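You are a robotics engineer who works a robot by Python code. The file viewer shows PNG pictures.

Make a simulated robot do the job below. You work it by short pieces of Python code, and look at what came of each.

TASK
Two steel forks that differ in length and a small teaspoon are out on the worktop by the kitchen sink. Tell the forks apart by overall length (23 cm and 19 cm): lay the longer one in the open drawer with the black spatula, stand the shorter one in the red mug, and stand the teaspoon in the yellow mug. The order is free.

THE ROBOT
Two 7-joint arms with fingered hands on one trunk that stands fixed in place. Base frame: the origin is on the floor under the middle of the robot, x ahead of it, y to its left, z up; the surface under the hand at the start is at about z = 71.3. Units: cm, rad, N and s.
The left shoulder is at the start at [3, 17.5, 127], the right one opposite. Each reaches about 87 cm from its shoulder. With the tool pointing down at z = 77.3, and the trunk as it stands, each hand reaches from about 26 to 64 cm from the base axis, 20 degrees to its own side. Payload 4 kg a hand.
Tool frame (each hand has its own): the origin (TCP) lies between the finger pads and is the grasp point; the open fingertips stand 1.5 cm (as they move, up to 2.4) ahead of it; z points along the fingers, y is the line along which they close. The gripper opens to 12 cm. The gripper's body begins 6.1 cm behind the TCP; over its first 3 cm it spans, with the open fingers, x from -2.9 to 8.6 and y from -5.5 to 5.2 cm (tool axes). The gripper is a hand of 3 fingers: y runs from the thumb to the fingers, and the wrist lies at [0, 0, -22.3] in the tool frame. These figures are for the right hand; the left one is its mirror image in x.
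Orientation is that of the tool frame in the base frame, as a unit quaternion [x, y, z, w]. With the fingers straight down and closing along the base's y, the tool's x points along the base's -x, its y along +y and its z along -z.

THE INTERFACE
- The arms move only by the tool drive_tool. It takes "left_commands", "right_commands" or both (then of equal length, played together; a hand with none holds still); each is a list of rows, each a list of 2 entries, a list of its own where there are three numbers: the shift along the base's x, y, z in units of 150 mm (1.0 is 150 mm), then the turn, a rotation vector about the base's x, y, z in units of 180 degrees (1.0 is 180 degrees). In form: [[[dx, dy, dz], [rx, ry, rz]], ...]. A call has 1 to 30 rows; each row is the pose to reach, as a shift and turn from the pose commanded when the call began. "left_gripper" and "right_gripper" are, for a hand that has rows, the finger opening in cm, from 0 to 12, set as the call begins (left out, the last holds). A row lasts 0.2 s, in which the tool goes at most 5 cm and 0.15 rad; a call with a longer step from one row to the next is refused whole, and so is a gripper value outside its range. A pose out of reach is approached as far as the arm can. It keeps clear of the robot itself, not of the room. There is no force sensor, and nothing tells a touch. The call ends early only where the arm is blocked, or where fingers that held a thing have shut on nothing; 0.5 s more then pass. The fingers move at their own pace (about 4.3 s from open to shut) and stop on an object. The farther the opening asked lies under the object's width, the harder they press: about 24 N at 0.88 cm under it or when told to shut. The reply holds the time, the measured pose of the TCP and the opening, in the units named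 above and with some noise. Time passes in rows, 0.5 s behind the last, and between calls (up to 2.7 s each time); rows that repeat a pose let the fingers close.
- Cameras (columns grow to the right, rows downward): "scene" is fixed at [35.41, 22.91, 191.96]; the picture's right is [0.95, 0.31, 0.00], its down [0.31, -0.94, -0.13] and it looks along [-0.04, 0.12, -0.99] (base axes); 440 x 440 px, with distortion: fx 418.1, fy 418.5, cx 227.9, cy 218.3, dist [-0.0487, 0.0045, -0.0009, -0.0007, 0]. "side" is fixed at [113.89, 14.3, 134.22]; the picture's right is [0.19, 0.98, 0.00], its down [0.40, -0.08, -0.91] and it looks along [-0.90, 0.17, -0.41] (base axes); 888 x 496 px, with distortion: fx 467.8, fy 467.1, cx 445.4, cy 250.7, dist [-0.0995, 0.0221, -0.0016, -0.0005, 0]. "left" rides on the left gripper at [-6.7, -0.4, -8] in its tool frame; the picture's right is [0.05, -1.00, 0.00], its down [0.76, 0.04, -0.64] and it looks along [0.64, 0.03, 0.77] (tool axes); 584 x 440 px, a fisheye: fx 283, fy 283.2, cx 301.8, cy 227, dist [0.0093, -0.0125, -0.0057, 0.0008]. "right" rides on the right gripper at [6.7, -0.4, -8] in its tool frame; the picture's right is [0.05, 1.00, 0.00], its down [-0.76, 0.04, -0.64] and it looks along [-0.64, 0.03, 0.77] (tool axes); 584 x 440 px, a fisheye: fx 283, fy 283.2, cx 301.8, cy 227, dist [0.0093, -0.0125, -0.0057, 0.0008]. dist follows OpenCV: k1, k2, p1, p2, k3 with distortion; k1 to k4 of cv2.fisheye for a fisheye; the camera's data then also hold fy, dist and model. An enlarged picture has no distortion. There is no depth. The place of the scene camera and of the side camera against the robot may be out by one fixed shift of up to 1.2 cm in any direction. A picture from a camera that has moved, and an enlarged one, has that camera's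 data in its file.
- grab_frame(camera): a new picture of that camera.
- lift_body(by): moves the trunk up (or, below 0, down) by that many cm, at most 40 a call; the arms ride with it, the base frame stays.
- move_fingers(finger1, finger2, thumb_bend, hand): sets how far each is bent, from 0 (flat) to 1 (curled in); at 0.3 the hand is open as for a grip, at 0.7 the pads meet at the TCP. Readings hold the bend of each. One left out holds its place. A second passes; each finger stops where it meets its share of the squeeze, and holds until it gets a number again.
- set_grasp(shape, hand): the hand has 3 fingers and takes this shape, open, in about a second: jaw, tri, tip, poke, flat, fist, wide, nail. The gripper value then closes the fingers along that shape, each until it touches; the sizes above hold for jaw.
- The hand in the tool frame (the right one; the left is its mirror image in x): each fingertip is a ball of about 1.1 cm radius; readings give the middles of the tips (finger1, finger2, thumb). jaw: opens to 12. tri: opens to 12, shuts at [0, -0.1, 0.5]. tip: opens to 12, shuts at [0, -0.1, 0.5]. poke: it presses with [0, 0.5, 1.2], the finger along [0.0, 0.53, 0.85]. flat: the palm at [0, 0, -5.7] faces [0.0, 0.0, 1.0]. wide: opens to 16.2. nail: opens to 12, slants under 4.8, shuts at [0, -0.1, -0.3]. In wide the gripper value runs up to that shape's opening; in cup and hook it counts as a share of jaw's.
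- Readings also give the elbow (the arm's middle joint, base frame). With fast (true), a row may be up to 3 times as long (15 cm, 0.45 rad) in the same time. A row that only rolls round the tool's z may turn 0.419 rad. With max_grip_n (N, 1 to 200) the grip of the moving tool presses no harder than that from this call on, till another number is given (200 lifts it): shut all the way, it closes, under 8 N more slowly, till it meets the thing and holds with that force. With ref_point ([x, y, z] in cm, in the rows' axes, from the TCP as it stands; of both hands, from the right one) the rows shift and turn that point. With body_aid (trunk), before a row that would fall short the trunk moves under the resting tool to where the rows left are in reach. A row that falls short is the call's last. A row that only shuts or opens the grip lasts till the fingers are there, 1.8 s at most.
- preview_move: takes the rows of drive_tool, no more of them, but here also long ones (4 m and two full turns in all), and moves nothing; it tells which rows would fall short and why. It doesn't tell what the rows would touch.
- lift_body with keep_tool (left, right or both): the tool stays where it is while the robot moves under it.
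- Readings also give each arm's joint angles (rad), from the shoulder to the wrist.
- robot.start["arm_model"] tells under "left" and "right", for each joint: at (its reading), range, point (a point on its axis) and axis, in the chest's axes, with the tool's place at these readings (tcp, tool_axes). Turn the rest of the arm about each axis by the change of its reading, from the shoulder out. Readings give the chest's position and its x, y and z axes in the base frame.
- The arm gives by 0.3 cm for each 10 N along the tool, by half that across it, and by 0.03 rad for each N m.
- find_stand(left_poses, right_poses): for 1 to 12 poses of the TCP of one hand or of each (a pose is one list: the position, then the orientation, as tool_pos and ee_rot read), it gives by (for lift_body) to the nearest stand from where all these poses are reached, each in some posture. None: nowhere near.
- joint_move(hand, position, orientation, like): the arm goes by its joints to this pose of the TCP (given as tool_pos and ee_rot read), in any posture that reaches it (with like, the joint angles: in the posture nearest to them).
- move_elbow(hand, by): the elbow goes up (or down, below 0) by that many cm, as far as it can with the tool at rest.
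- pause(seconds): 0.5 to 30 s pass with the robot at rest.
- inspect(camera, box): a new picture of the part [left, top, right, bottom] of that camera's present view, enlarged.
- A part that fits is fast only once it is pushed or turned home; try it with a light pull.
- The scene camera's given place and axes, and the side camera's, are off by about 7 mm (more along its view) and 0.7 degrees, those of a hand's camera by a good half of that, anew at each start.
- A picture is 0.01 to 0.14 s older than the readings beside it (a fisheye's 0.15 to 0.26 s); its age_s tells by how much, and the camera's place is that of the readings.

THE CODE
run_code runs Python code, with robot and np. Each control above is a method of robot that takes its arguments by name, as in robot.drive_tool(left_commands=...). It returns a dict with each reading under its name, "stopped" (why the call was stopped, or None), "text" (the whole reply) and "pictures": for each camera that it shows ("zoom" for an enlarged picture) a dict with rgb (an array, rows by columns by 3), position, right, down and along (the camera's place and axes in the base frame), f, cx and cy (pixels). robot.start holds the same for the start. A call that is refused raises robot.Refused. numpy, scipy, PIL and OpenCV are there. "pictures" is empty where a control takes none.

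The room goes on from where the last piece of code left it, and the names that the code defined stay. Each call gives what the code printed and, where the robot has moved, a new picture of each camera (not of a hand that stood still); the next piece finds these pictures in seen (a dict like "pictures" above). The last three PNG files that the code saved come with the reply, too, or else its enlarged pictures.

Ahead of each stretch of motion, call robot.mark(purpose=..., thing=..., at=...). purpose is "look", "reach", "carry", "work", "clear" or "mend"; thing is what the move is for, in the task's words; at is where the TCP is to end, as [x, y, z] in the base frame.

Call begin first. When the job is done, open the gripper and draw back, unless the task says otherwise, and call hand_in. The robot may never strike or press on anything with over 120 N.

Request:
begin()

```text
The code runs in /workdir/runs/start0.
time: 0.0
left_tool_pos: [15.22, 54.24, 120.6]
left_ee_rot: [0.0, 1.0, 0.0, -0.001]
left_gripper_width: 11.99
left_shape: jaw
left_bend: [0.3, 0.3, 0.3]
left_fingertips: [[-1.57, 7.09, 0.48], [1.51, 7.14, 0.53], [0.03, -7.21, 0.33]]
left_joint angles: [1.086, -0.073, -0.082, 1.953, -0.175, 0.944, 0.482]
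left_elbow: [3.51, 30.06, 158.05]
right_tool_pos: [43.98, 8.7, 120.78]
right_ee_rot: [-0.001, 1.0, -0.001, 0.0]
right_gripper_width: 12.02
right_shape: jaw
right_bend: [0.3, 0.3, 0.3]
right_fingertips: [[1.44, 6.98, 0.5], [-1.39, 7.02, 0.58], [-0.01, -7.2, 0.35]]
right_joint angles: [-0.485, 0.73, 0.223, 1.534, -0.461, 1.162, -0.658]
right_elbow: [24.8, -13.64, 152.48]
trunk travel left (down, up): [-33.2, 20.8]
chest position: [0.06, 0.04, 127.0]
chest axes: [[1.0, 0.0, -0.0003], [0.0, 1.0, -0.0001], [0.0003, 0.0001, 1.0]]
at 0 s; pictures: scene, right, left, side
```

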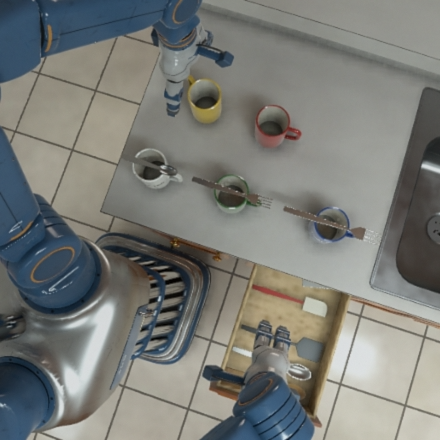

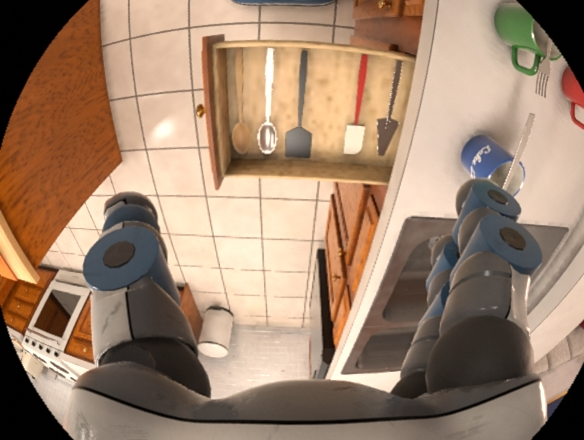

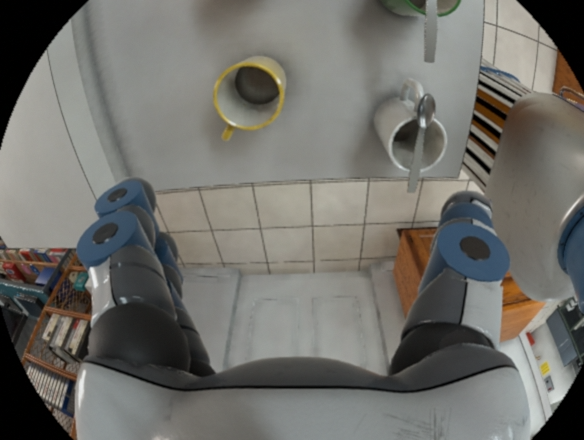

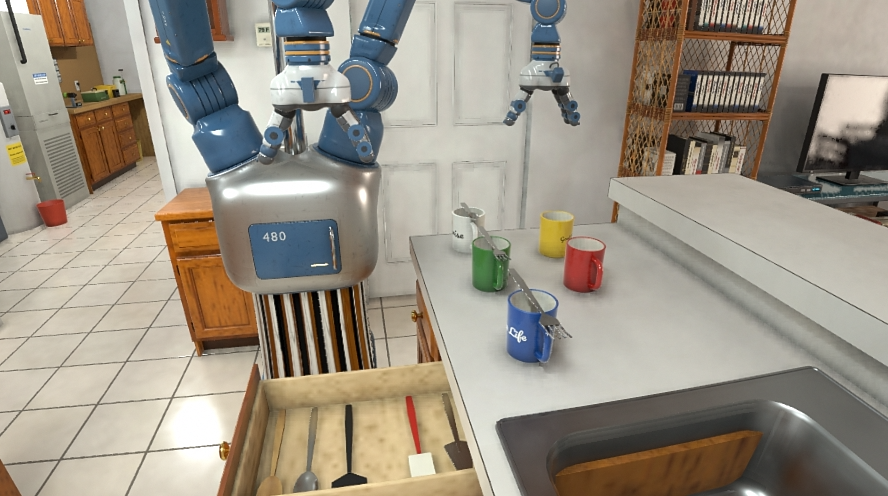

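```python
import numpy as np, json
from PIL import Image
print(robot.start.keys())
for k,v in robot.start['pictures'].items():
    print(k, {a:(b if a!='rgb' else b.shape) for a,b in v.items()})
print(json.dumps(robot.start['arm_model'], default=str))
Z={}
def insp(name,cam,box):
    r=robot.inspect(camera=cam,box=box)
    p=r['pictures']['zoom']; Z[name]=p
    Image.fromarray(p['rgb']).save(name+'.png')
    print(name,{a:(b if a!='rgb' else b.shape) for a,b in p.items()})
    return p
insp('s1','scene',[110,130,210,230]);insp('s2','scene',[180,150,280,250]);insp('s3','scene',[278,170,388,280])
```

```text
dict_keys(['stopped', 'text', 'time', 'left_tool_pos', 'left_ee_rot', 'left_gripper_width', 'left_shape', 'left_bend', 'left_fingertips', 'left_joint angles', 'left_elbow', 'right_tool_pos', 'right_ee_rot', 'right_gripper_width', 'right_shape', 'right_bend', 'right_fingertips', 'right_joint angles', 'right_elbow', 'trunk travel left (down, up)', 'chest position', 'chest axes', 'pictures', 'arm_model'])
scene {'position': array([ 35.41,  22.91, 191.96]), 'right': array([0.9493, 0.3144, 0.    ]), 'down': array([ 0.3119, -0.9416, -0.1273]), 'along': array([-0.04  ,  0.1208, -0.9919]), 'f': 418.1, 'cx': 227.9, 'cy': 218.3, 'fy': 418.5, 'dist': array([-0.0487,  0.0045, -0.0009, -0.0007,  0.    ]), 'model': 'radial', 'age_s': 0.038, 'rgb': (440, 440, 3)}
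right {'position': array([ 37.  ,   8.36, 128.67]), 'right': array([-0.0529,  0.9986, -0.001 ]), 'down': array([0.7641, 0.0411, 0.6438]), 'along': array([ 0.643 ,  0.0332, -0.7652]), 'f': 283.0, 'cx': 301.8, 'cy': 227.0, 'fy': 283.2, 'dist': array([ 0.0093, -0.0125, -0.0057,  0.0008]), 'model': 'fisheye', 'age_s': 0.225, 'rgb': (440, 584, 3)}
left {'position': array([ 21.95,  53.72, 128.55]), 'right': array([-5.400e-02, -9.985e-01,  8.000e-04]), 'down': array([-0.7632,  0.0417,  0.6448]), 'along': array([-0.6439,  0.0342, -0.7643]), 'f': 283.0, 'cx': 301.8, 'cy': 227.0, 'fy': 283.2, 'dist': array([ 0.0093, -0.0125, -0.0057,  0.0008]), 'model': 'fisheye', 'age_s': 0.2, 'rgb': (440, 584, 3)}
side {'position': array([113.89,  14.3 , 134.22]), 'right': array([0.1879, 0.9822, 0.    ]), 'down': array([ 0.3978, -0.0761, -0.9143]), 'along': array([-0.898 ,  0.1718, -0.4051]), 'f': 467.8, 'cx': 445.4, 'cy': 250.7, 'fy': 467.1, 'dist': array([-0.0995,  0.0221, -0.0016, -0.0005,  0.    ]), 'model': 'radial', 'age_s': 0.038, 'rgb': (496, 888, 3)}
{"left": {"at": [1.0849, -0.07261, -0.0829, 1.95302, -0.17436, 0.94475, 0.48189], "range": [[-2.25147, 2.25147], [-1.46608, 2.05949], [-2.56563, 2.56563], [0.03491, 2.56563], [-2.86234, 2.86234], [-2.00713, 2.00713], [-3.00197, 3.00197]], "point": [[2.97, 12.01, -15.01], [2.97, 17.49, 0.02], [2.63, 20.3, 9.6], [3.24, 30.06, 31.05], [7.34, 39.25, 28.15], [15.19, 54.24, 15.9], [15.18, 54.23, 8.9]], "axis": [[-0.0002, 0.3428, 0.9394], [-0.8843, 0.4386, -0.1603], [0.0341, -0.2817, -0.9589], [-0.9198, 0.3665, -0.1404], [-0.3755, -0.7176, 0.5865], [-0.886, 0.4637, 0.0001], [0.0004, 0.0005, 1.0]], "slides": [false, false, false, false, false, false, false], "tcp": [15.18, 54.23, -6.36], "tool_axes": [[-1.0, 0.0002, 0.0004], [0.0002, 1.0, -0.0005],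 [-0.0004, -0.0005, -1.0]]}, "right": {"at": [-0.48485, 0.72972, 0.22323, 1.53449, -0.46077, 1.16152, -0.65747], "range": [[-2.25147, 2.25147], [-1.46608, 2.05949], [-2.56563, 2.56563], [0.03491, 2.56563], [-2.86234, 2.86234], [-2.00713, 2.00713], [-3.00197, 3.00197]], "point": [[2.97, -12.02, -15.01], [2.97, -17.51, 0.02], [8.85, -17.15, 8.07], [24.53, -13.69, 25.33], [32.1, -6.52, 24.38], [43.82, 8.65, 16.07], [43.82, 8.65, 9.07]], "axis": [[0.0002, 0.343, -0.9394], [-0.4662, 0.8311, 0.3033], [0.5897, 0.0363, 0.8069], [-0.6007, 0.6875, 0.408], [0.5609, 0.7261, -0.3977], [-0.7913, 0.6114, 0.0001], [0.0001, 0.0003, -1.0]], "slides": [false, false, false, false, false, false, false], "tcp": [43.82, 8.66, -6.18], "tool_axes": [[-1.0, 0.0004, -0.0001], [0.0004, 1.0, 0.0003], [0.0001, 0.0003, -1.0]]}}
s1 {'position': array([ 35.41,  22.91, 191.96]), 'right': array([0.9493, 0.3144, 0.    ]), 'down': array([ 0.3119, -0.9416, -0.1273]), 'along': array([-0.04  ,  0.1208, -0.9919]), 'f': 1829.3, 'cx': 518.2, 'cy': 388.2, 'age_s': 0.038, 'rgb': (440, 440, 3)}
s2 {'position': array([ 35.41,  22.91, 191.96]), 'right': array([0.9493, 0.3144, 0.    ]), 'down': array([ 0.3119, -0.9416, -0.1273]), 'along': array([-0.04  ,  0.1208, -0.9919]), 'f': 1837.2, 'cx': 210.5, 'cy': 300.4, 'age_s': 0.038, 'rgb': (440, 440, 3)}
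s3 {'position': array([ 35.41,  22.91, 191.96]), 'right': array([0.9493, 0.3144, 0.    ]), 'down': array([ 0.3119, -0.9416, -0.1273]), 'along': array([-0.04  ,  0.1208, -0.9919]), 'f': 1650.9, 'cx': -198.1, 'cy': 192.9, 'age_s': 0.038, 'rgb': (440, 440, 3)}
at 0 s; pictures: s1.png, s2.png, s3.png
```

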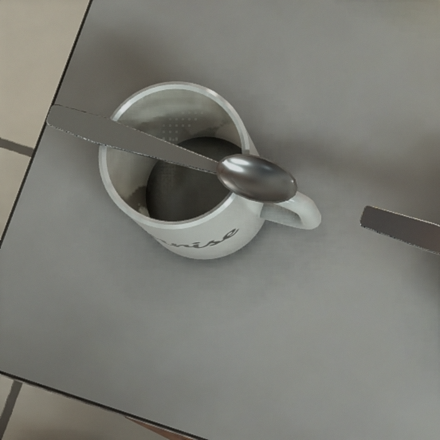

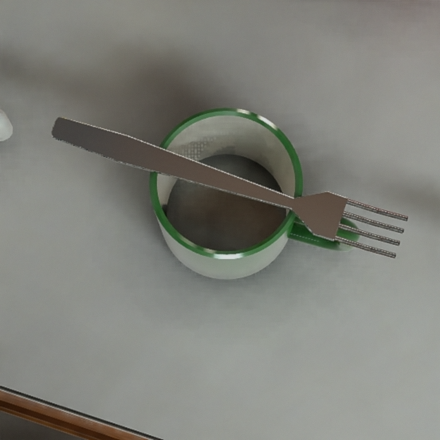

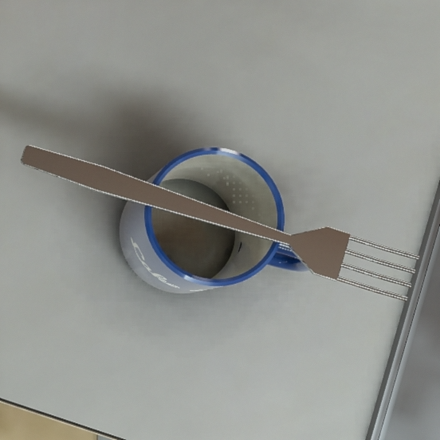

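```python
insp('d1','side',[430,185,550,305]);insp('d2','side',[475,255,595,375]);insp('d3','side',[520,195,630,305])
```

```text
d1 {'position': array([113.89,  14.3 , 134.22]), 'right': array([0.1879, 0.9822, 0.    ]), 'down': array([ 0.3978, -0.0761, -0.9143]), 'along': array([-0.898 ,  0.1718, -0.4051]), 'f': 1926.7, 'cx': 258.7, 'cy': 272.6, 'age_s': 0.038, 'rgb': (498, 888, 3)}
d2 {'position': array([113.89,  14.3 , 134.22]), 'right': array([0.1879, 0.9822, 0.    ]), 'down': array([ 0.3978, -0.0761, -0.9143]), 'along': array([-0.898 ,  0.1718, -0.4051]), 'f': 1900.0, 'cx': 74.1, 'cy': -17.5, 'age_s': 0.038, 'rgb': (498, 888, 3)}
d3 {'position': array([113.89,  14.3 , 134.22]), 'right': array([0.1879, 0.9822, 0.    ]), 'down': array([ 0.3978, -0.0761, -0.9143]), 'along': array([-0.898 ,  0.1718, -0.4051]), 'f': 2080.1, 'cx': -140.1, 'cy': 251.4, 'age_s': 0.038, 'rgb': (498, 888, 3)}
at 0 s; pictures: d1.png, d2.png, d3.png
```

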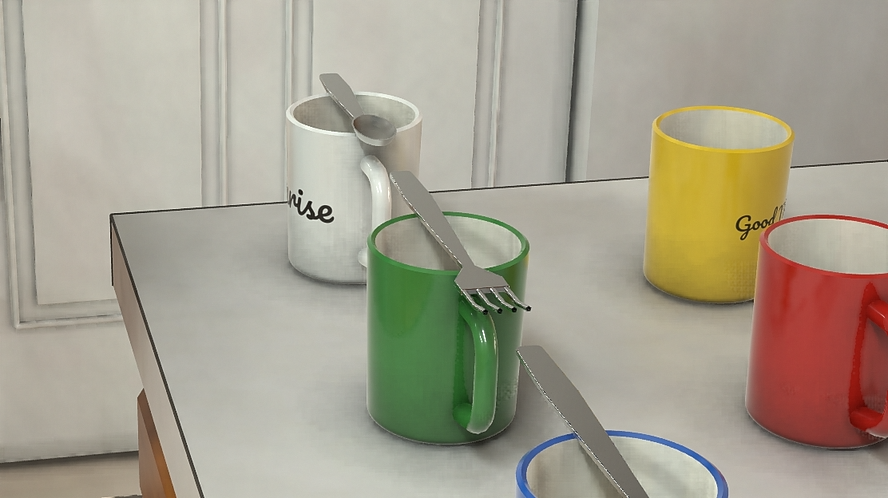

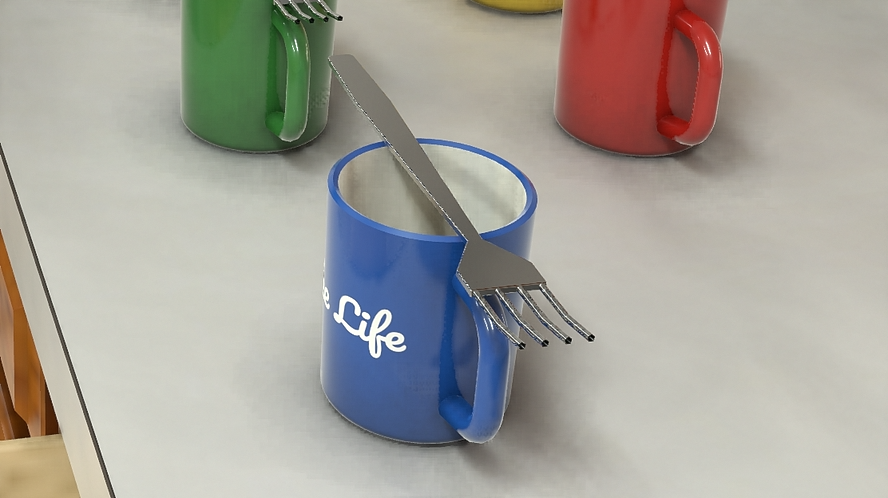

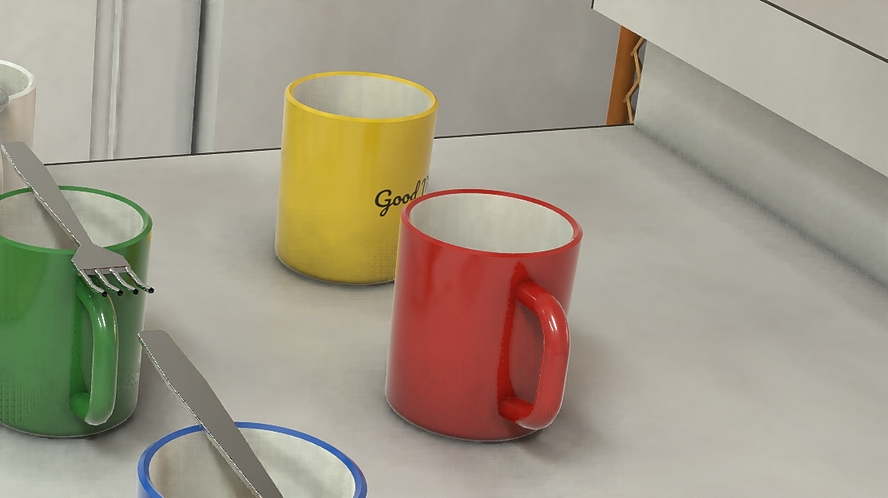

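```python
insp('s4','scene',[175,55,305,165]);insp('s5','scene',[205,250,365,430]);insp('d4','side',[215,350,495,496])
```

```text
s4 {'position': array([ 35.41,  22.91, 191.96]), 'right': array([0.9493, 0.3144, 0.    ]), 'down': array([ 0.3119, -0.9416, -0.1273]), 'along': array([-0.04  ,  0.1208, -0.9919]), 'f': 1403.9, 'cx': 178.7, 'cy': 585.4, 'age_s': 0.038, 'rgb': (440, 440, 3)}
s5 {'position': array([ 35.41,  22.91, 191.96]), 'right': array([0.9493, 0.3144, 0.    ]), 'down': array([ 0.3119, -0.9416, -0.1273]), 'along': array([-0.04  ,  0.1208, -0.9919]), 'f': 999.2, 'cx': 80.4, 'cy': -75.8, 'age_s': 0.038, 'rgb': (440, 440, 3)}
d4 {'position': array([113.89,  14.3 , 134.22]), 'right': array([0.1879, 0.9822, 0.    ]), 'down': array([ 0.3978, -0.0761, -0.9143]), 'along': array([-0.898 ,  0.1718, -0.4051]), 'f': 1413.4, 'cx': 733.1, 'cy': -294.1, 'age_s': 0.038, 'rgb': (498, 888, 3)}
at 0 s; pictures: s4.png, s5.png, d4.png
```

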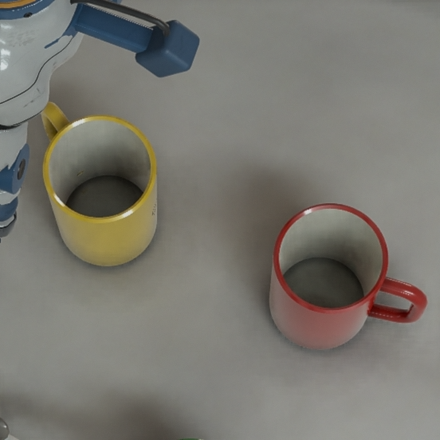

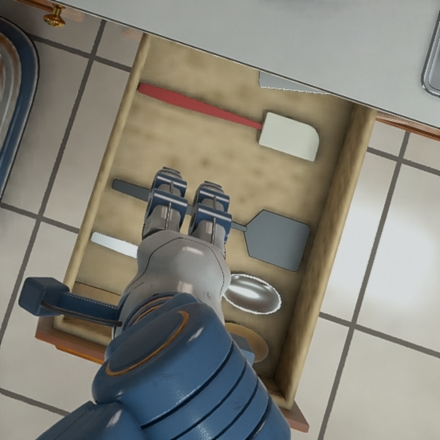

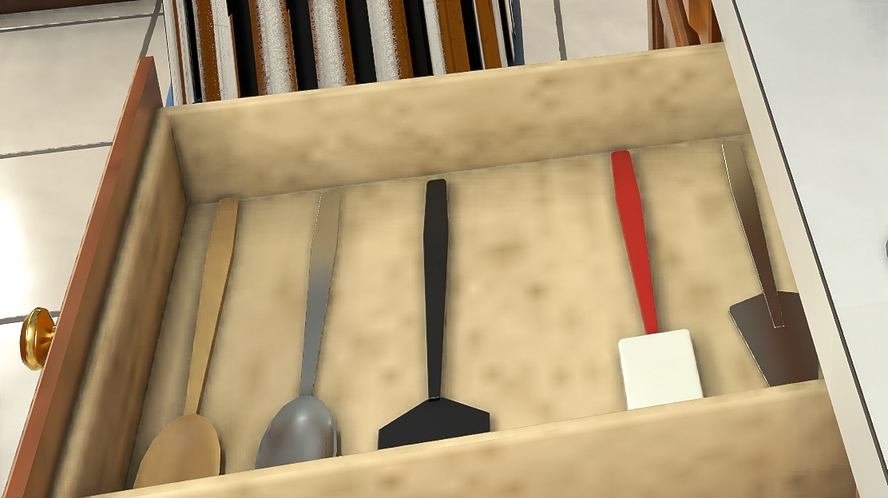

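```python
import cv2
def ray(p,uv):
    u,v=uv
    fx=p['f'];fy=p.get('fy',fx)
    if p.get('model')=='fisheye':
        K=np.array([[fx,0,p['cx']],[0,fy,p['cy']],[0,0,1]])
        xd=(u-p['cx'])/fx; yd=(v-p['cy'])/fy
        td=np.hypot(xd,yd); k=p['dist']; t=td
        for i in range(30):
            t=t-(t*(1+k[0]*t**2+k[1]*t**4+k[2]*t**6+k[3]*t**8)-td)/(1+3*k[0]*t**2+5*k[1]*t**4+7*k[2]*t**6+9*k[3]*t**8)
        s=np.sin(t)/td if td>1e-9 else 1
        d=np.array([xd*s,yd*s,np.cos(t)])
    elif p.get('model')=='radial':
        K=np.array([[fx,0,p['cx']],[0,fy,p['cy']],[0,0,1]])
        q=cv2.undistortPoints(np.array([[[u,v]]],float),K,np.array(p['dist']))[0,0]
        d=np.array([q[0],q[1],1])
    else:
        d=np.array([(u-p['cx'])/fx,(v-p['cy'])/fy,1])
    w=d[0]*np.array(p['right'])+d[1]*np.array(p['down'])+d[2]*np.array(p['along'])
    return np.array(p['position'],float),w/np.linalg.norm(w)
def proj(p,X):
    X=np.array(X,float)-np.array(p['position'])
    c=np.array([X@p['right'],X@p['down'],X@p['along']])
    fx=p['f'];fy=p.get('fy',fx)
    if p.get('model')=='fisheye':
        r=np.hypot(c[0],c[1]);t=np.arctan2(r,c[2]);k=p['dist']
        td=t*(1+k[0]*t**2+k[1]*t**4+k[2]*t**6+k[3]*t**8)
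        return np.array([p['cx']+fx*td*c[0]/r,p['cy']+fy*td*c[1]/r])
    x,y=c[0]/c[2],c[1]/c[2]
    if p.get('model')=='radial':
        k1,k2,p1,p2,k3=p['dist'];r2=x*x+y*y;s=1+k1*r2+k2*r2*r2+k3*r2**3
        x,y=x*s+2*p1*x*y+p2*(r2+2*x*x),y*s+p1*(r2+2*y*y)+2*p2*x*y
    return np.array([p['cx']+fx*x,p['cy']+fy*y])
def tri(*obs):
    A=np.zeros((3,3));b=np.zeros(3);R=[]
    for p,uv in obs:
        o,d=ray(p,uv);M=np.eye(3)-np.outer(d,d);A+=M;b+=M@o;R.append((o,M))
    X=np.linalg.solve(A,b)
    return X.round(2),[round(float(np.linalg.norm(M@(X-o))),2) for o,M in R]
def onz(p,uv,z):
    o,d=ray(p,uv);return (o+d*(z-o[2])/d[2]).round(2)
P0=robot.start['pictures']
print('spoon end',tri((Z['s1'],(48,114)),(Z['d1'],(329,74))), tri((Z['s1'],(48,114)),(Z['d1'],(329,74)),(P0['left'],(412,191))))
print('spoon tip',tri((Z['s1'],(297,188)),(Z['d1'],(381,139))), tri((Z['s1'],(297,188)),(Z['d1'],(381,139)),(P0['left'],(428,93))))
print('g end',tri((Z['s2'],(54,128)),(Z['d1'],(400,172))),tri((Z['s2'],(54,128)),(Z['d1'],(400,172)),(P0['left'],(429,62))))
print('g neck',tri((Z['s2'],(293,203)),(Z['d1'],(468,266))))
print('g tine R',tri((Z['s2'],(408,218)),(Z['d1'],(529,308))))
print('g tine L',tri((Z['s2'],(396,256)),(Z['d1'],(485,311))))
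print('b end',tri((Z['s3'],(24,154)),(Z['d2'],(340,56))))
print('b neck',tri((Z['s3'],(289,241)),(Z['d2'],(474,239))))
print('b tine R',tri((Z['s3'],(419,258)),(Z['d2'],(591,338))))
print('b tine L',tri((Z['s3'],(407,298)),(Z['d2'],(521,345))))
print('red handle end',tri((Z['s5'],(139,88)),(Z['d4'],(620,152)),(P0['right'],(365,55))))
print('black handle end',tri((Z['s5'],(112,184)),(Z['d4'],(436,180)),(P0['right'],(304,51))))
print('black neck',tri((Z['s5'],(246,228)),(Z['d4'],(434,399)),(P0['right'],(300,125))))
print('red neck',tri((Z['s5'],(262,127)),(Z['d4'],(653,333)),(P0['right'],(356,123))))
print('counter corner',tri((P0['scene'],(101,211)),(Z['d1'],(111,214))))
```

```text
spoon end (array([ 3.19, 40.21, 97.32]), [0.32, 0.32]) (array([ 2.58, 40.18, 97.55]), [0.77, 0.46, 0.98])
spoon tip (array([17.18, 40.2 , 98.09]), [0.55, 0.55]) (array([16.21, 40.22, 97.95]), [1.17, 0.41, 1.11])
g end (array([20.88, 40.13, 97.51]), [0.36, 0.36]) (array([19.83, 40.15, 97.25]), [1.14, 0.19, 1.16])
g neck (array([33.98, 40.13, 97.71]), [0.47, 0.47])
g tine R (array([39.87, 41.18, 98.13]), [0.47, 0.47])
g tine L (array([39.89, 39.11, 98.16]), [0.44, 0.44])
b end (array([42.95, 40.13, 97.76]), [0.44, 0.44])
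b neck (array([58.76, 40.01, 98.04]), [0.46, 0.46])
b tine R (array([65.89, 41.27, 98.45]), [0.53, 0.53])
b tine L (array([65.86, 38.85, 98.47]), [0.54, 0.54])
red handle end (array([42.26, 20.84, 71.08]), [1.15, 0.25, 1.09])
black handle end (array([42.65,  9.13, 71.08]), [1.19, 0.17, 1.13])
black neck (array([58.9 ,  9.15, 70.62]), [1.52, 0.4, 1.32])
red neck (array([57.25, 20.98, 71.14]), [1.43, 0.37, 1.23])
counter corner (array([ 0.14, 26.87, 87.78]), [0.41, 0.41])
at 0 s; pictures: none, as the robot has not moved
```

```python
insp('d5','side',[490,50,600,135]);insp('d6','side',[245,55,390,175]);insp('s6','scene',[145,25,245,125])
```

```text
d5 {'position': array([113.89,  14.3 , 134.22]), 'right': array([0.1879, 0.9822, 0.    ]), 'down': array([ 0.3978, -0.0761, -0.9143]), 'along': array([-0.898 ,  0.1718, -0.4051]), 'f': 2591.8, 'cx': -121.2, 'cy': 1143.8, 'age_s': 0.038, 'rgb': (498, 888, 3)}
d6 {'position': array([113.89,  14.3 , 134.22]), 'right': array([0.1879, 0.9822, 0.    ]), 'down': array([ 0.3978, -0.0761, -0.9143]), 'along': array([-0.898 ,  0.1718, -0.4051]), 'f': 1845.0, 'cx': 962.1, 'cy': 798.1, 'age_s': 0.038, 'rgb': (498, 888, 3)}
s6 {'position': array([ 35.41,  22.91, 191.96]), 'right': array([0.9493, 0.3144, 0.    ]), 'down': array([ 0.3119, -0.9416, -0.1273]), 'along': array([-0.04  ,  0.1208, -0.9919]), 'f': 1806.2, 'cx': 363.4, 'cy': 843.3, 'age_s': 0.038, 'rgb': (440, 440, 3)}
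at 0 s; pictures: d5.png, d6.png, s6.png
```

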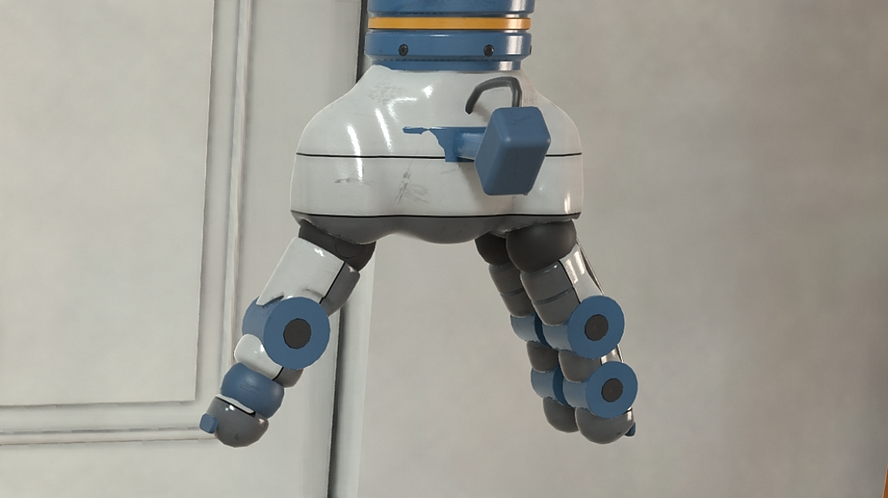

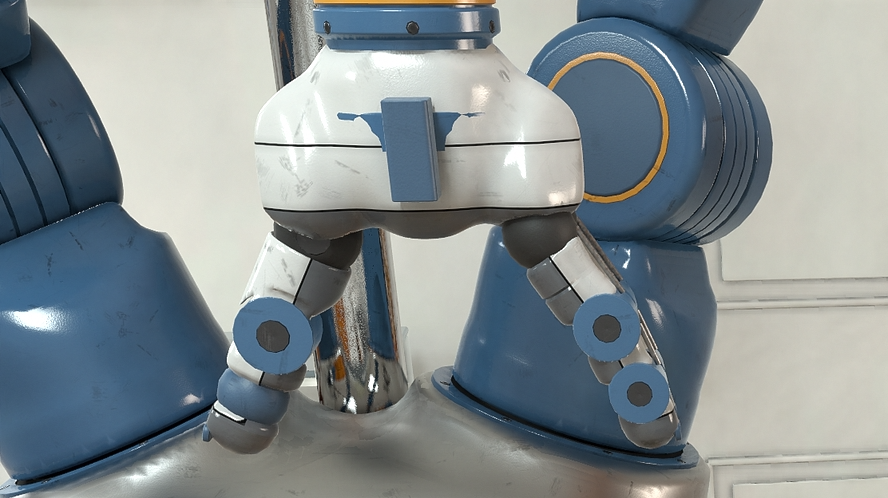

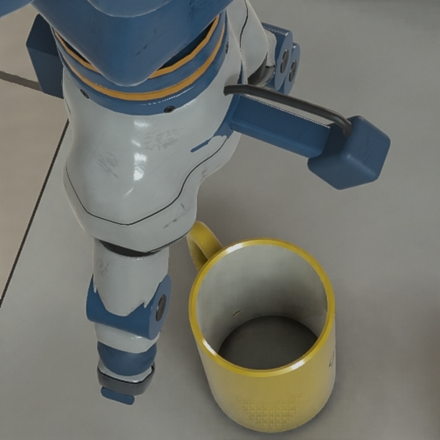

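```python
insp('l1','left',[350,50,490,210]);insp('l2','left',[190,35,310,155]);insp('r1','right',[190,20,430,200])
```

```text
l1 {'position': array([ 21.95,  53.72, 128.55]), 'right': array([-5.400e-02, -9.985e-01,  8.000e-04]), 'down': array([-0.7632,  0.0417,  0.6448]), 'along': array([-0.6439,  0.0342, -0.7643]), 'f': 702.2, 'cx': -102.0, 'cy': 626.3, 'age_s': 0.2, 'rgb': (584, 584, 3)}
l2 {'position': array([ 21.95,  53.72, 128.55]), 'right': array([-5.400e-02, -9.985e-01,  8.000e-04]), 'down': array([-0.7632,  0.0417,  0.6448]), 'along': array([-0.6439,  0.0342, -0.7643]), 'f': 968.0, 'cx': 518.6, 'cy': 835.2, 'age_s': 0.2, 'rgb': (584, 584, 3)}
r1 {'position': array([ 37.  ,   8.36, 128.67]), 'right': array([-0.0529,  0.9986, -0.001 ]), 'down': array([0.7641, 0.0411, 0.6438]), 'along': array([ 0.643 ,  0.0332, -0.7652]), 'f': 514.2, 'cx': 268.1, 'cy': 571.1, 'age_s': 0.225, 'rgb': (584, 584, 3)}
at 0 s; pictures: l1.png, l2.png, r1.png
```

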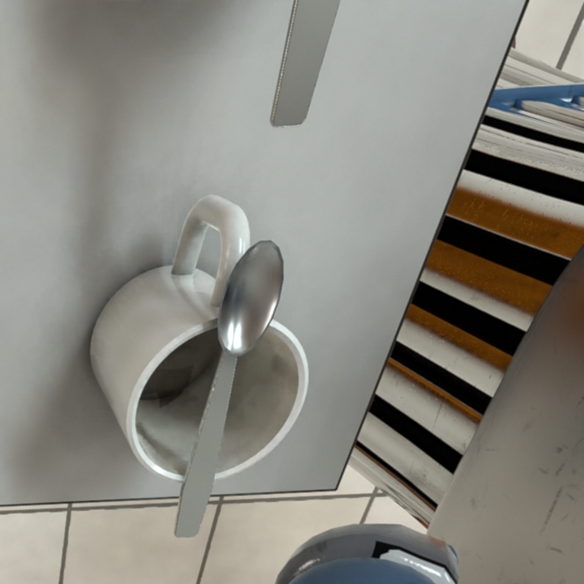

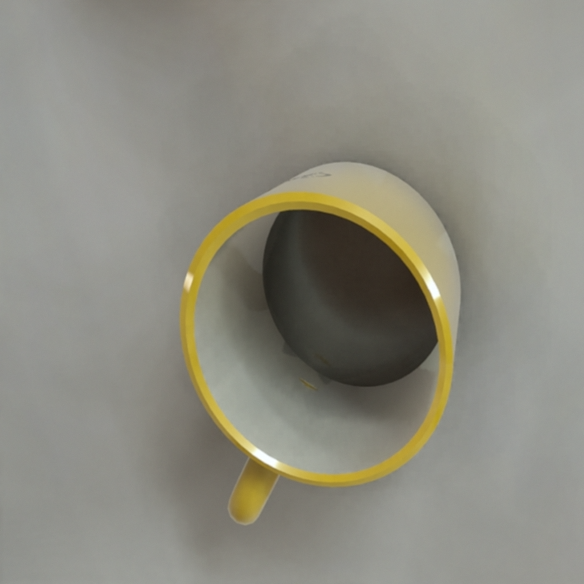

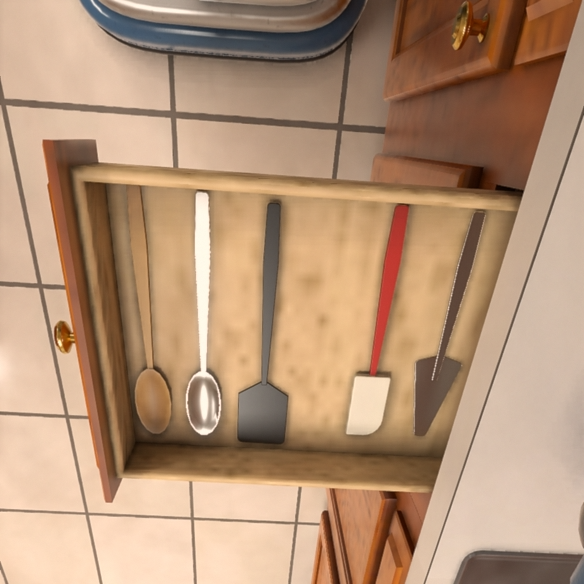

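```python
insp('l3','left',[370,0,490,90]);insp('r2','right',[470,0,584,130]);insp('r3','right',[450,100,570,210])
```

```text
l3 {'position': array([ 21.95,  53.72, 128.55]), 'right': array([-5.400e-02, -9.985e-01,  8.000e-04]), 'down': array([-0.7632,  0.0417,  0.6448]), 'along': array([-0.6439,  0.0342, -0.7643]), 'f': 682.3, 'cx': -182.4, 'cy': 936.4, 'age_s': 0.2, 'rgb': (584, 584, 3)}
r2 {'position': array([ 37.  ,   8.36, 128.67]), 'right': array([-0.0529,  0.9986, -0.001 ]), 'down': array([0.7641, 0.0411, 0.6438]), 'along': array([ 0.643 ,  0.0332, -0.7652]), 'f': 336.3, 'cx': -137.4, 'cy': 721.0, 'age_s': 0.225, 'rgb': (584, 584, 3)}
r3 {'position': array([ 37.  ,   8.36, 128.67]), 'right': array([-0.0529,  0.9986, -0.001 ]), 'down': array([0.7641, 0.0411, 0.6438]), 'along': array([ 0.643 ,  0.0332, -0.7652]), 'f': 560.8, 'cx': -323.8, 'cy': 525.1, 'age_s': 0.225, 'rgb': (584, 584, 3)}
at 0 s; pictures: l3.png, r2.png, r3.png
```

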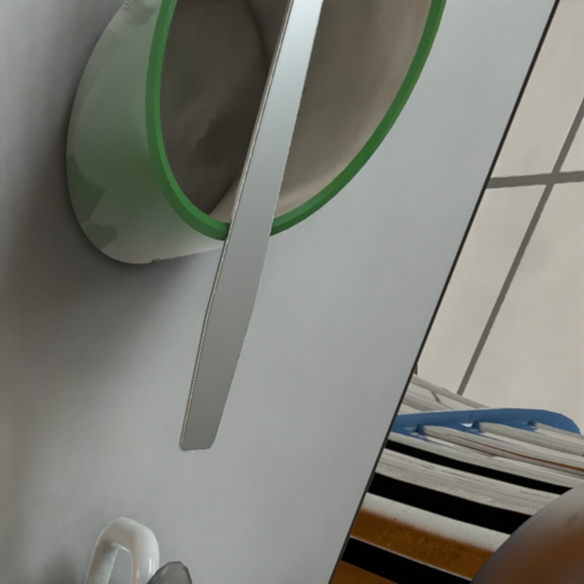

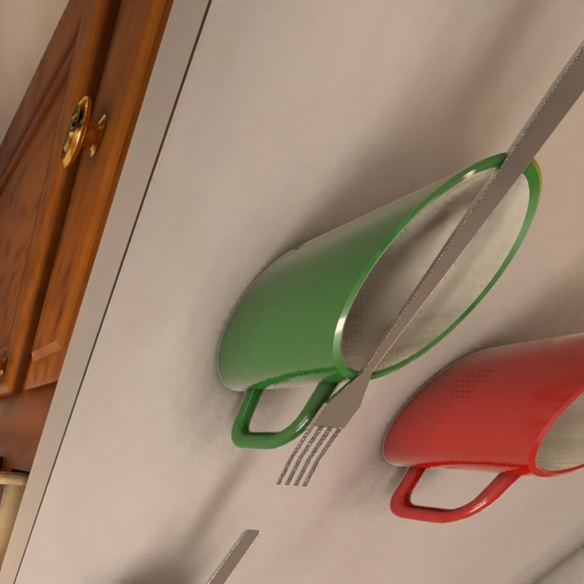

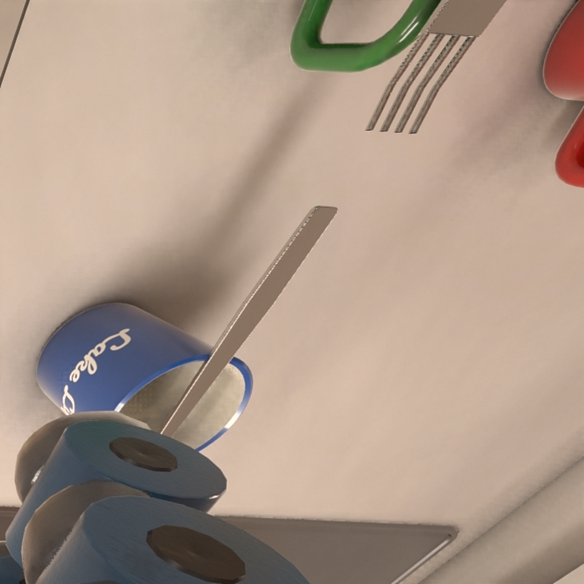

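```python
from scipy.spatial.transform import Rotation as Rot
from scipy.optimize import least_squares
camof=lambda n:{'s':'scene','d':'side','l':'left','r':'right'}[n[0]]
def corr(p,c):
    q=dict(p);B=np.array([p['right'],p['down'],p['along']]).T
    q['position']=np.array(p['position'])+B@c[:3]
    B2=B@Rot.from_rotvec(c[3:]).as_matrix()
    q['right'],q['down'],q['along']=B2.T
    return q
OBS={
'sp_end':[('s1',(48,114)),('d1',(329,74)),('l1',(186,537))],
'sp_tip':[('s1',(297,188)),('d1',(381,139)),('l1',(268,241))],
'sp_neck':[('s1',(218,167)),('l1',(230,353))],
'g_end':[('s2',(54,128)),('s1',(362,217)),('d1',(400,172)),('l1',(288,125)),('l3',(197,450))],
'g_neck':[('s2',(293,203)),('d1',(468,266)),('r2',(364,375))],
'g_tR':[('s2',(408,218)),('d1',(529,308)),('r3',(414,132))],
'g_tL':[('s2',(396,256)),('d1',(485,311)),('r3',(370,130))],
'b_end':[('s3',(24,154)),('d2',(340,56)),('r3',(327,207))],
'b_neck':[('s3',(289,241)),('d2',(474,239))],
'b_tR':[('s3',(419,258)),('d2',(591,338))],
'b_tL':[('s3',(407,298)),('d2',(521,345))],
'red_end':[('s5',(139,88)),('d4',(620,152)),('r1',(403,205))],
'blk_end':[('s5',(112,184)),('d4',(436,180)),('r1',(274,202))],
'blk_neck':[('s5',(246,228)),('d4',(434,399)),('r1',(265,382))],
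'red_neck':[('s5',(262,127)),('d4',(653,333)),('r1',(373,375))],
'corner':[('d1',(111,214)),('l1',(336,490))],
'dr_c1':[('d4',(169,113)),('r1',(84,181))],
'Lth':[('d5',(240,420)),('s6',(126,372))],
'Lf1':[('d5',(603,417))],'Lf2':[('d5',(569,406))],
'Rth':[('d6',(247,423))],'Rf2':[('d6',(649,419))],
}
KN={'Lth':(15.2,47.04,120.3),'Lf1':(16.7,61.34,120.1),'Lf2':(13.7,61.34,120.1),'Rth':(43.9,1.5,120.48),'Rf2':(45.4,15.77,120.28)}
CAMS=['scene','side','left','right']
def bundle():
    global C,X
    names=[n for n in OBS if n not in KN]
    x0=np.concatenate([np.zeros(24)]+[tri(*[(Z[a],uv) for a,uv in OBS[n]])[0] for n in names])
    def un(x):
        C={c:x[6*i:6*i+6] for i,c in enumerate(CAMS)}
        X={n:x[24+3*i:27+3*i] for i,n in enumerate(names)};X.update({k:np.array(v) for k,v in KN.items()})
        return C,X
    def res(x):
        C,X=un(x);r=[]
        for n,ob in OBS.items():
            for a,uv in ob:
                r+=list((proj(corr(Z[a],C[camof(a)]),X[n])-uv)/(3 if n in KN else 1.5))
        for c in CAMS:
            f=c in('scene','side')
            r+=list(C[c][:3]/(0.8 if f else 0.25))+list(C[c][3:]/(0.008 if f else 0.0045))
        return np.array(r)
    s=least_squares(res,x0,loss='soft_l1');C,X=un(s.x)
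    cov=np.linalg.inv(s.jac.T@s.jac);sd=np.sqrt(np.diag(cov))
    print('cost',s.cost,len(s.fun))
    for c in CAMS:print(c,C[c][:3].round(2),np.degrees(C[c][3:]).round(2))
    for i,n in enumerate(names):print(n,X[n].round(2),sd[24+3*i:27+3*i].round(2),[ (proj(corr(Z[a],C[camof(a)]),X[n])-uv).round(0).tolist() for a,uv in OBS[n]])
    for n in KN:print(n,[ (proj(corr(Z[a],C[camof(a)]),X[n])-uv).round(0).tolist() for a,uv in OBS[n]])
bundle()
ZC=lambda a:corr(Z[a],C[camof(a)])
```

```text
cost 12.441446835819193 130
scene [-0.8  -0.48  0.08] [-0.14 -0.78  0.02]
side [ 0.02 -0.59  0.36] [ 0.26 -0.1  -0.1 ]
left [-0.24 -0.   -0.31] [-0.03 -0.    0.02]
right [-0.1   0.01 -0.06] [-0.03  0.06 -0.14]
sp_end [ 1.29 40.04 97.85] [0.24 0.13 0.22] [[1.0, 0.0], [-1.0, 0.0], [-0.0, 1.0]]
sp_tip [15.29 40.03 98.52] [0.17 0.14 0.17] [[-1.0, 4.0], [2.0, -1.0], [-0.0, -0.0]]
sp_neck [10.81 40.13 97.91] [0.19 0.13 0.26] [[0.0, 0.0], [-0.0, 0.0]]
g_end [18.88 40.03 97.84] [0.16 0.12 0.16] [[-0.0, -0.0], [0.0, -1.0], [-1.0, 0.0], [0.0, 0.0], [-0.0, -1.0]]
g_neck [32.08 40.05 97.93] [0.18 0.14 0.14] [[1.0, 2.0], [1.0, 0.0], [0.0, -1.0]]
g_tR [37.86 41.17 98.27] [0.17 0.13 0.13] [[-1.0, -0.0], [0.0, -0.0], [-0.0, 0.0]]
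g_tL [37.89 39.09 98.31] [0.17 0.13 0.13] [[-0.0, -0.0], [0.0, -0.0], [-0.0, 0.0]]
b_end [40.96 40.13 97.85] [0.17 0.13 0.14] [[-0.0, -0.0], [-0.0, 0.0], [0.0, 0.0]]
b_neck [56.79 40.11 97.91] [0.23 0.19 0.18] [[1.0, -1.0], [-1.0, 0.0]]
b_tR [63.95 41.4  98.2 ] [0.24 0.21 0.21] [[0.0, -0.0], [-0.0, 0.0]]
b_tL [63.91 38.95 98.2 ] [0.24 0.21 0.21] [[-0.0, 0.0], [0.0, -0.0]]
red_end [40.97 20.67 71.45] [0.25 0.17 0.3 ] [[0.0, -1.0], [-0.0, 0.0], [-0.0, 0.0]]
blk_end [41.39  8.98 71.46] [0.26 0.16 0.31] [[-0.0, -0.0], [-0.0, 0.0], [0.0, 0.0]]
blk_neck [57.8   8.97 71.31] [0.27 0.17 0.31] [[-1.0, 1.0], [0.0, 0.0], [0.0, 0.0]]
red_neck [56.13 20.8  71.84] [0.26 0.18 0.29] [[0.0, 0.0], [-0.0, 0.0], [1.0, -0.0]]
corner [-2.14 26.59 88.08] [0.29 0.16 0.29] [[0.0, 0.0], [0.0, 0.0]]
dr_c1 [40.36 -6.14 78.22] [0.27 0.17 0.31] [[0.0, 0.0], [-1.0, 0.0]]
Lth [[-2.0, -4.0], [1.0, -2.0]]
Lf1 [[-1.0, 1.0]]
Lf2 [[0.0, 1.0]]
Rth [[-1.0, -1.0]]
Rf2 [[2.0, 1.0]]
at 0 s; pictures: none, as the robot has not moved
```

```python
def fitrim(obs,z0=97.55,fixz=False):
    def res(x):
        z=z0 if fixz else x[3]
        r=[]
        for a,pts in obs:
            for uv in pts:
                o,d=ray(ZC(a),uv);p=o+d*(z-o[2])/d[2]
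                r.append(np.hypot(p[0]-x[0],p[1]-x[1])-x[2])
        return r+[(x[3]-z0)*0.01]
    c=np.mean([onz(ZC(obs[0][0]),uv,z0) for uv in obs[0][1]],0)
    s=least_squares(res,[c[0],c[1],4,z0]);return s.x.round(2),np.abs(s.fun).max().round(2)
print('yellow',fitrim([('s4',[(43,165),(157,170),(100,115),(100,222)]),('l2',[(180,318),(455,360),(308,193),(330,487)]),('d3',[(285,92),(438,101),(355,71),(370,122)])]))
print('red',fitrim([('s4',[(273,255),(388,260),(330,203),(332,313)]),('d3',[(400,214),(582,232),(475,189),(505,259)])]))
print('green',fitrim([('s2',[(149,183),(303,183),(226,108),(226,259)]),('d1',[(368,240),(529,247),(448,211),(450,275)])]))
print('blue',fitrim([('s3',[(145,217),(285,217),(216,148),(214,286)]),('d2',[(328,182),(537,198),(425,138),(440,242)])]))
print('white',fitrim([('s1',[(99,156),(252,156),(176,81),(176,230)]),('l1',[(127,420),(309,375),(190,481)]),('d1',[(286,112),(421,116),(355,91),(345,136)])]))
for uv in [(101,211),(200,243),(300,276),(440,323)]: print('edge',onz(corr(P0['scene'],C['scene']),uv,88.05))
for uv in [(200,10),(300,40),(420,75)]: print('back',onz(corr(P0['scene'],C['scene']),uv,88.05))
print('backsplash corner',onz(ZC('d3'),(633,124),88.05))
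print('ledge corner',tri((corr(P0['side'],C['side']),(610,178)),(corr(P0['left'],C['left']),(92,247))))
for uv in [(84,181),(515,209),(124,472),(434,485)]: print('drawer top',onz(ZC('r1'),uv,78.2))
for uv in [(133,444),(440,457),(238,441),(285,441),(288,395),(355,375),(347,433),(390,377)]: print('drawer floor',onz(ZC('r1'),uv,71.3))
for uv in [(188,205),(748,134),(379,429),(490,412),(619,339),(688,330)]: print('drawer floor d',onz(ZC('d4'),uv,71.3))
# widths
for a,pp in [('l1',[(175,535),(197,537),(182,490),(212,490),(222,352),(237,355)]),('l3',[(180,448),(214,448),(212,305),(256,305),(229,230),(271,232)]),('s3',[(27,145),(21,163),(115,170),(108,195),(155,187),(149,206)])]:
    print(a,[onz(ZC(a),uv,97.85)[:2].tolist() for uv in pp])
```

```text
yellow (array([14.93, 60.28,  4.01, 97.68]), np.float64(0.12))
red (array([32.32, 59.16,  4.04, 97.6 ]), np.float64(0.12))
green (array([28.36, 40.09,  4.03, 97.67]), np.float64(0.1))
blue (array([52.44, 40.13,  4.01, 97.64]), np.float64(0.05))
white (array([ 8.41, 40.04,  4.03, 97.69]), np.float64(0.11))
edge [-2.03 26.75 88.05]
edge [24.4  27.03 88.05]
edge [50.42 27.08 88.05]
edge [86.6  26.87 88.05]
back [ 3.96 86.57 88.05]
back [32.2  86.55 88.05]
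back [65.25 87.22 88.05]
backsplash corner [-2.24 87.43 88.05]
ledge corner (array([-3.0000e-02,  8.3730e+01,  1.0377e+02]), [2.38, 2.38])
drawer top [40.36 -6.1  78.2 ]
drawer top [40.25 28.27 78.2 ]
drawer top [66.07 -6.18 78.2 ]
drawer top [65.76 28.46 78.2 ]
drawer floor [66.14 -6.59 71.3 ]
drawer floor [65.76 30.92 71.3 ]
drawer floor [65.03  6.08 71.3 ]
drawer floor [64.72 11.73 71.3 ]
drawer floor [59.1  11.64 71.3 ]
drawer floor [56.44 18.85 71.3 ]
drawer floor [63.28 19.02 71.3 ]
drawer floor [56.45 22.75 71.3 ]
drawer floor d [40.61 -6.06 71.3 ]
drawer floor d [40.66 29.22 71.3 ]
drawer floor d [59.11  6.17 71.3 ]
drawer floor d [59.13 11.82 71.3 ]
drawer floor d [55.7  18.96 71.3 ]
drawer floor d [55.8 22.8 71.3]
l1 [[1.49, 40.63], [1.3, 39.46], [4.13, 40.81], [4.05, 39.32], [10.86, 40.46], [10.69, 39.78]]
l3 [[18.96, 40.67], [18.89, 39.41], [22.86, 40.73], [22.78, 39.26], [24.6, 40.74], [24.49, 39.4]]
s3 [[40.97, 40.66], [40.96, 39.56], [46.2, 40.86], [46.24, 39.35], [48.66, 40.64], [48.65, 39.48]]
at 0 s; pictures: none, as the robot has not moved
```

```python
from scipy.interpolate import PchipInterpolator, CubicSpline
from scipy.spatial.transform import Slerp
AM=robot.start['arm_model']
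def fk(q,h='left',chest=(0.05,0.02,127)):
    m=AM[h];R=np.eye(3);t=np.zeros(3);pts=[]
    for i in range(7):
        p=np.array(m['point'][i]);a=np.array(m['axis'][i]);a=a/np.linalg.norm(a)
        pts.append(R@p+t+chest)
        Ri=Rot.from_rotvec(a*(q[i]-m['at'][i])).as_matrix()
        t=R@(p-Ri@p)+t;R=R@Ri
    return R@np.array(m['tcp'])+t+chest,R@np.array(m['tool_axes']).T,np.array(pts)
def ik(p,R,q0,h='left',chest=(0.05,0.02,127)):
    lo,hi=np.array(AM[h]['range']).T
    q0=np.clip(q0,lo+1e-3,hi-1e-3)
    def res(q):
        pp,RR,_=fk(q,h,chest)
        return np.r_[pp-p,30*Rot.from_matrix(RR@R.as_matrix().T).as_rotvec(),0.1*(q-q0)]
    s=least_squares(res,q0,bounds=(lo,hi));return s.x,np.linalg.norm(s.fun[:6])
rx=lambda d:Rot.from_euler('x',d,degrees=True);ry=lambda d:Rot.from_euler('y',d,degrees=True);rz=lambda d:Rot.from_euler('z',d,degrees=True)
RD=Rot.from_quat([0,1,0,0])
CMD={'left':[np.array([15.22,54.24,120.62]),RD],'right':[np.array([43.9,8.7,120.8]),RD]}
def sm(t):
    t=np.clip(t,0,1);return t*t*(3-2*t)
def line(h,p,R,n,via=None):
    p0,R0=CMD[h];p=np.array(p,float);rv=(R*R0.inv()).as_rotvec();out=[]
    ctrl=[p0]+[np.array(v,float) for v in (via or [])]+[p]
    for i in range(1,n+1):
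        s=sm(i/n);c=list(ctrl)
        while len(c)>1:c=[(1-s)*a+s*b for a,b in zip(c,c[1:])]
        out.append((c[0],Rot.from_rotvec(rv*s)*R0))
    return out
def rows(h,path):
    p0,R0=CMD[h]
    return [[((p-p0)/15).tolist(),((R*R0.inv()).as_rotvec()/np.pi).tolist()] for p,R in path]
def steps(h,path):
    a=[tuple(CMD[h])]+list(path)
    return round(max(np.linalg.norm(y[0]-x[0]) for x,y in zip(a,a[1:])),2),round(max((y[1]*x[1].inv()).magnitude() for x,y in zip(a,a[1:])),3)
LAST=robot.start
def drive(left=None,right=None,**kw):
    global LAST
    if left:kw['left_commands']=rows('left',left)
    if right:kw['right_commands']=rows('right',right)
    r=robot.drive_tool(**kw);LAST=r
    if left:CMD['left']=list(left[-1])
    if right:CMD['right']=list(right[-1])
    print('stopped',r['stopped'],'t',r['time'],'cmd',CMD['left'][0].round(2),CMD['left'][1].as_quat().round(3))
    for k in ['left_tool_pos','left_ee_rot','left_gripper_width','left_bend','left_fingertips','left_joint angles','left_elbow','chest position']:print(' ',k,r.get(k))
    if r['stopped']:print(r['text'])
    return r
def track(path,q,h='left',every=5):
    for i,(p,R) in enumerate(path):
        q,e=ik(p,R,q,h)
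        if i%every==every-1 or i==len(path)-1 or e>0.2:
            pts=fk(q,h)[2];print(i,p.round(1),q.round(2),round(e,2),'elbow',pts[3].round(0),'wrist',pts[5].round(0))
    return q
G=np.array([0,-0.12,0.8])
R1=rx(7)*RD
pg=np.array([45.5,40.11,97.77])-R1.apply(G);print(pg)
pa=line('left',pg+[0,0,4.5],R1,16,via=[pg+[-3,1,16]]);pr=line('right',[42,-15,120.8],RD,16)
print(steps('left',pa),steps('right',pr))
q=track(pa,np.array(LAST['left_joint angles']))
print(robot.preview_move(left_commands=rows('left',pa),right_commands=rows('right',pr))['text'])
# later stages, model only
save=list(CMD['left'])
for nm,p,R in [('over drawer',[46.2,15.2,101],R1),('drawer',[46.2,15.2,73.3],R1),('up',[42,15,102],rz(-40)*RD),('mid',[32,30,106],rz(-120)*RD),('green',[21.8,40,98.6],rz(180)*R1),('red',[27.3,62,104],rz(-40)*ry(65)*rz(180)*R1),('back',[20,55,112],rz(-20)*ry(30)*rz(180)*RD),('spoon top',[2.5,40,98.6],rz(180)*R1),('spoon side',[3,40,98],rx(-85)*rz(180)*RD)]:
    print(nm);pp=line('left',p,R,8);q=track(pp,q,every=8);CMD['left']=list(pp[-1])
CMD['left']=save
```

```text
[45.5        40.13161006 98.57866124]
(np.float64(4.06), 0.011) (np.float64(2.22), 0.0)
4 [ 26.6  48.8 117.5] [ 0.91  0.04  0.11  2.   -0.35  0.86  0.97] 0.0 elbow [  6.  32. 157.] wrist [ 27.  48. 140.]
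9 [ 41.2  42.  109.8] [ 0.59  0.42  0.14  1.84 -0.65  0.79  1.55] 0.0 elbow [ 17.  36. 151.] wrist [ 41.  40. 132.]
14 [ 45.4  40.2 103.3] [ 0.48  0.63  0.08  1.74 -0.76  0.72  1.72] 0.0 elbow [ 23.  36. 147.] wrist [ 45.  37. 125.]
15 [ 45.5  40.1 103.1] [ 0.48  0.64  0.08  1.73 -0.77  0.72  1.72] 0.0 elbow [ 23.  36. 147.] wrist [ 46.  37. 125.]
every row is in reach
left fingertips at the last pose, as now bent (base frame): [[47.0, 47.2, 103.4], [44.0, 47.2, 103.4], [45.5, 33.0, 101.9]]
right fingertips at the last pose, as now bent (base frame): [[40.5, -8.0, 120.3], [43.5, -8.0, 120.3], [41.9, -22.2, 120.5]]
over drawer
7 [ 46.2  15.2 101. ] [-0.12  0.8  -0.06  1.88 -0.76  0.65  2.31] 0.0 elbow [ 29.  22. 147.] wrist [ 46.  12. 123.]
drawer
7 [46.2 15.2 73.3] [-0.03  1.55 -0.22  1.39 -0.89  0.33  2.45] 0.0 elbow [ 36.  17. 124.] wrist [46. 12. 95.]
up
7 [ 42.  15. 102.] [ 0.09  0.69  0.15  2.06 -0.88  0.59  1.69] 0.0 elbow [ 27.  27. 148.] wrist [ 42.  15. 124.]
mid
7 [ 32.  30. 106.] [ 0.72  0.32  0.39  2.34 -0.93  0.57 -0.07] 0.0 elbow [ 14.  36. 153.] wrist [ 32.  30. 128.]
green
7 [21.8 40.  98.6] [ 1.4   0.45  0.51  2.33 -1.01  0.41 -1.58] 0.0 elbow [  8.  43. 148.] wrist [ 22.  43. 121.]
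red
7 [ 27.3  62.  104. ] [ 0.83  0.97  0.18  1.31 -1.39  1.65 -2.14] 0.0 elbow [ 23.  43. 135.] wrist [ 44.  51. 113.]
back
7 [ 20.  55. 112.] [ 1.16  0.34  0.39  1.88 -0.94  1.18 -2.13] 0.0 elbow [ 10.  40. 151.] wrist [ 30.  51. 131.]
spoon top
7 [ 2.5 40.  98.6] [ 1.86  0.3   0.29  2.54 -0.77  0.12 -2.4 ] 0.0 elbow [  0.  40. 151.] wrist [  3.  43. 121.]
spoon side
7 [ 3. 40. 98.] [ 1.88  1.13  0.48  1.48 -0.26  1.78 -2.83] 0.0 elbow [ -5.  50. 127.] wrist [  3.  62. 100.]
at 0 s; pictures: scene, side
```

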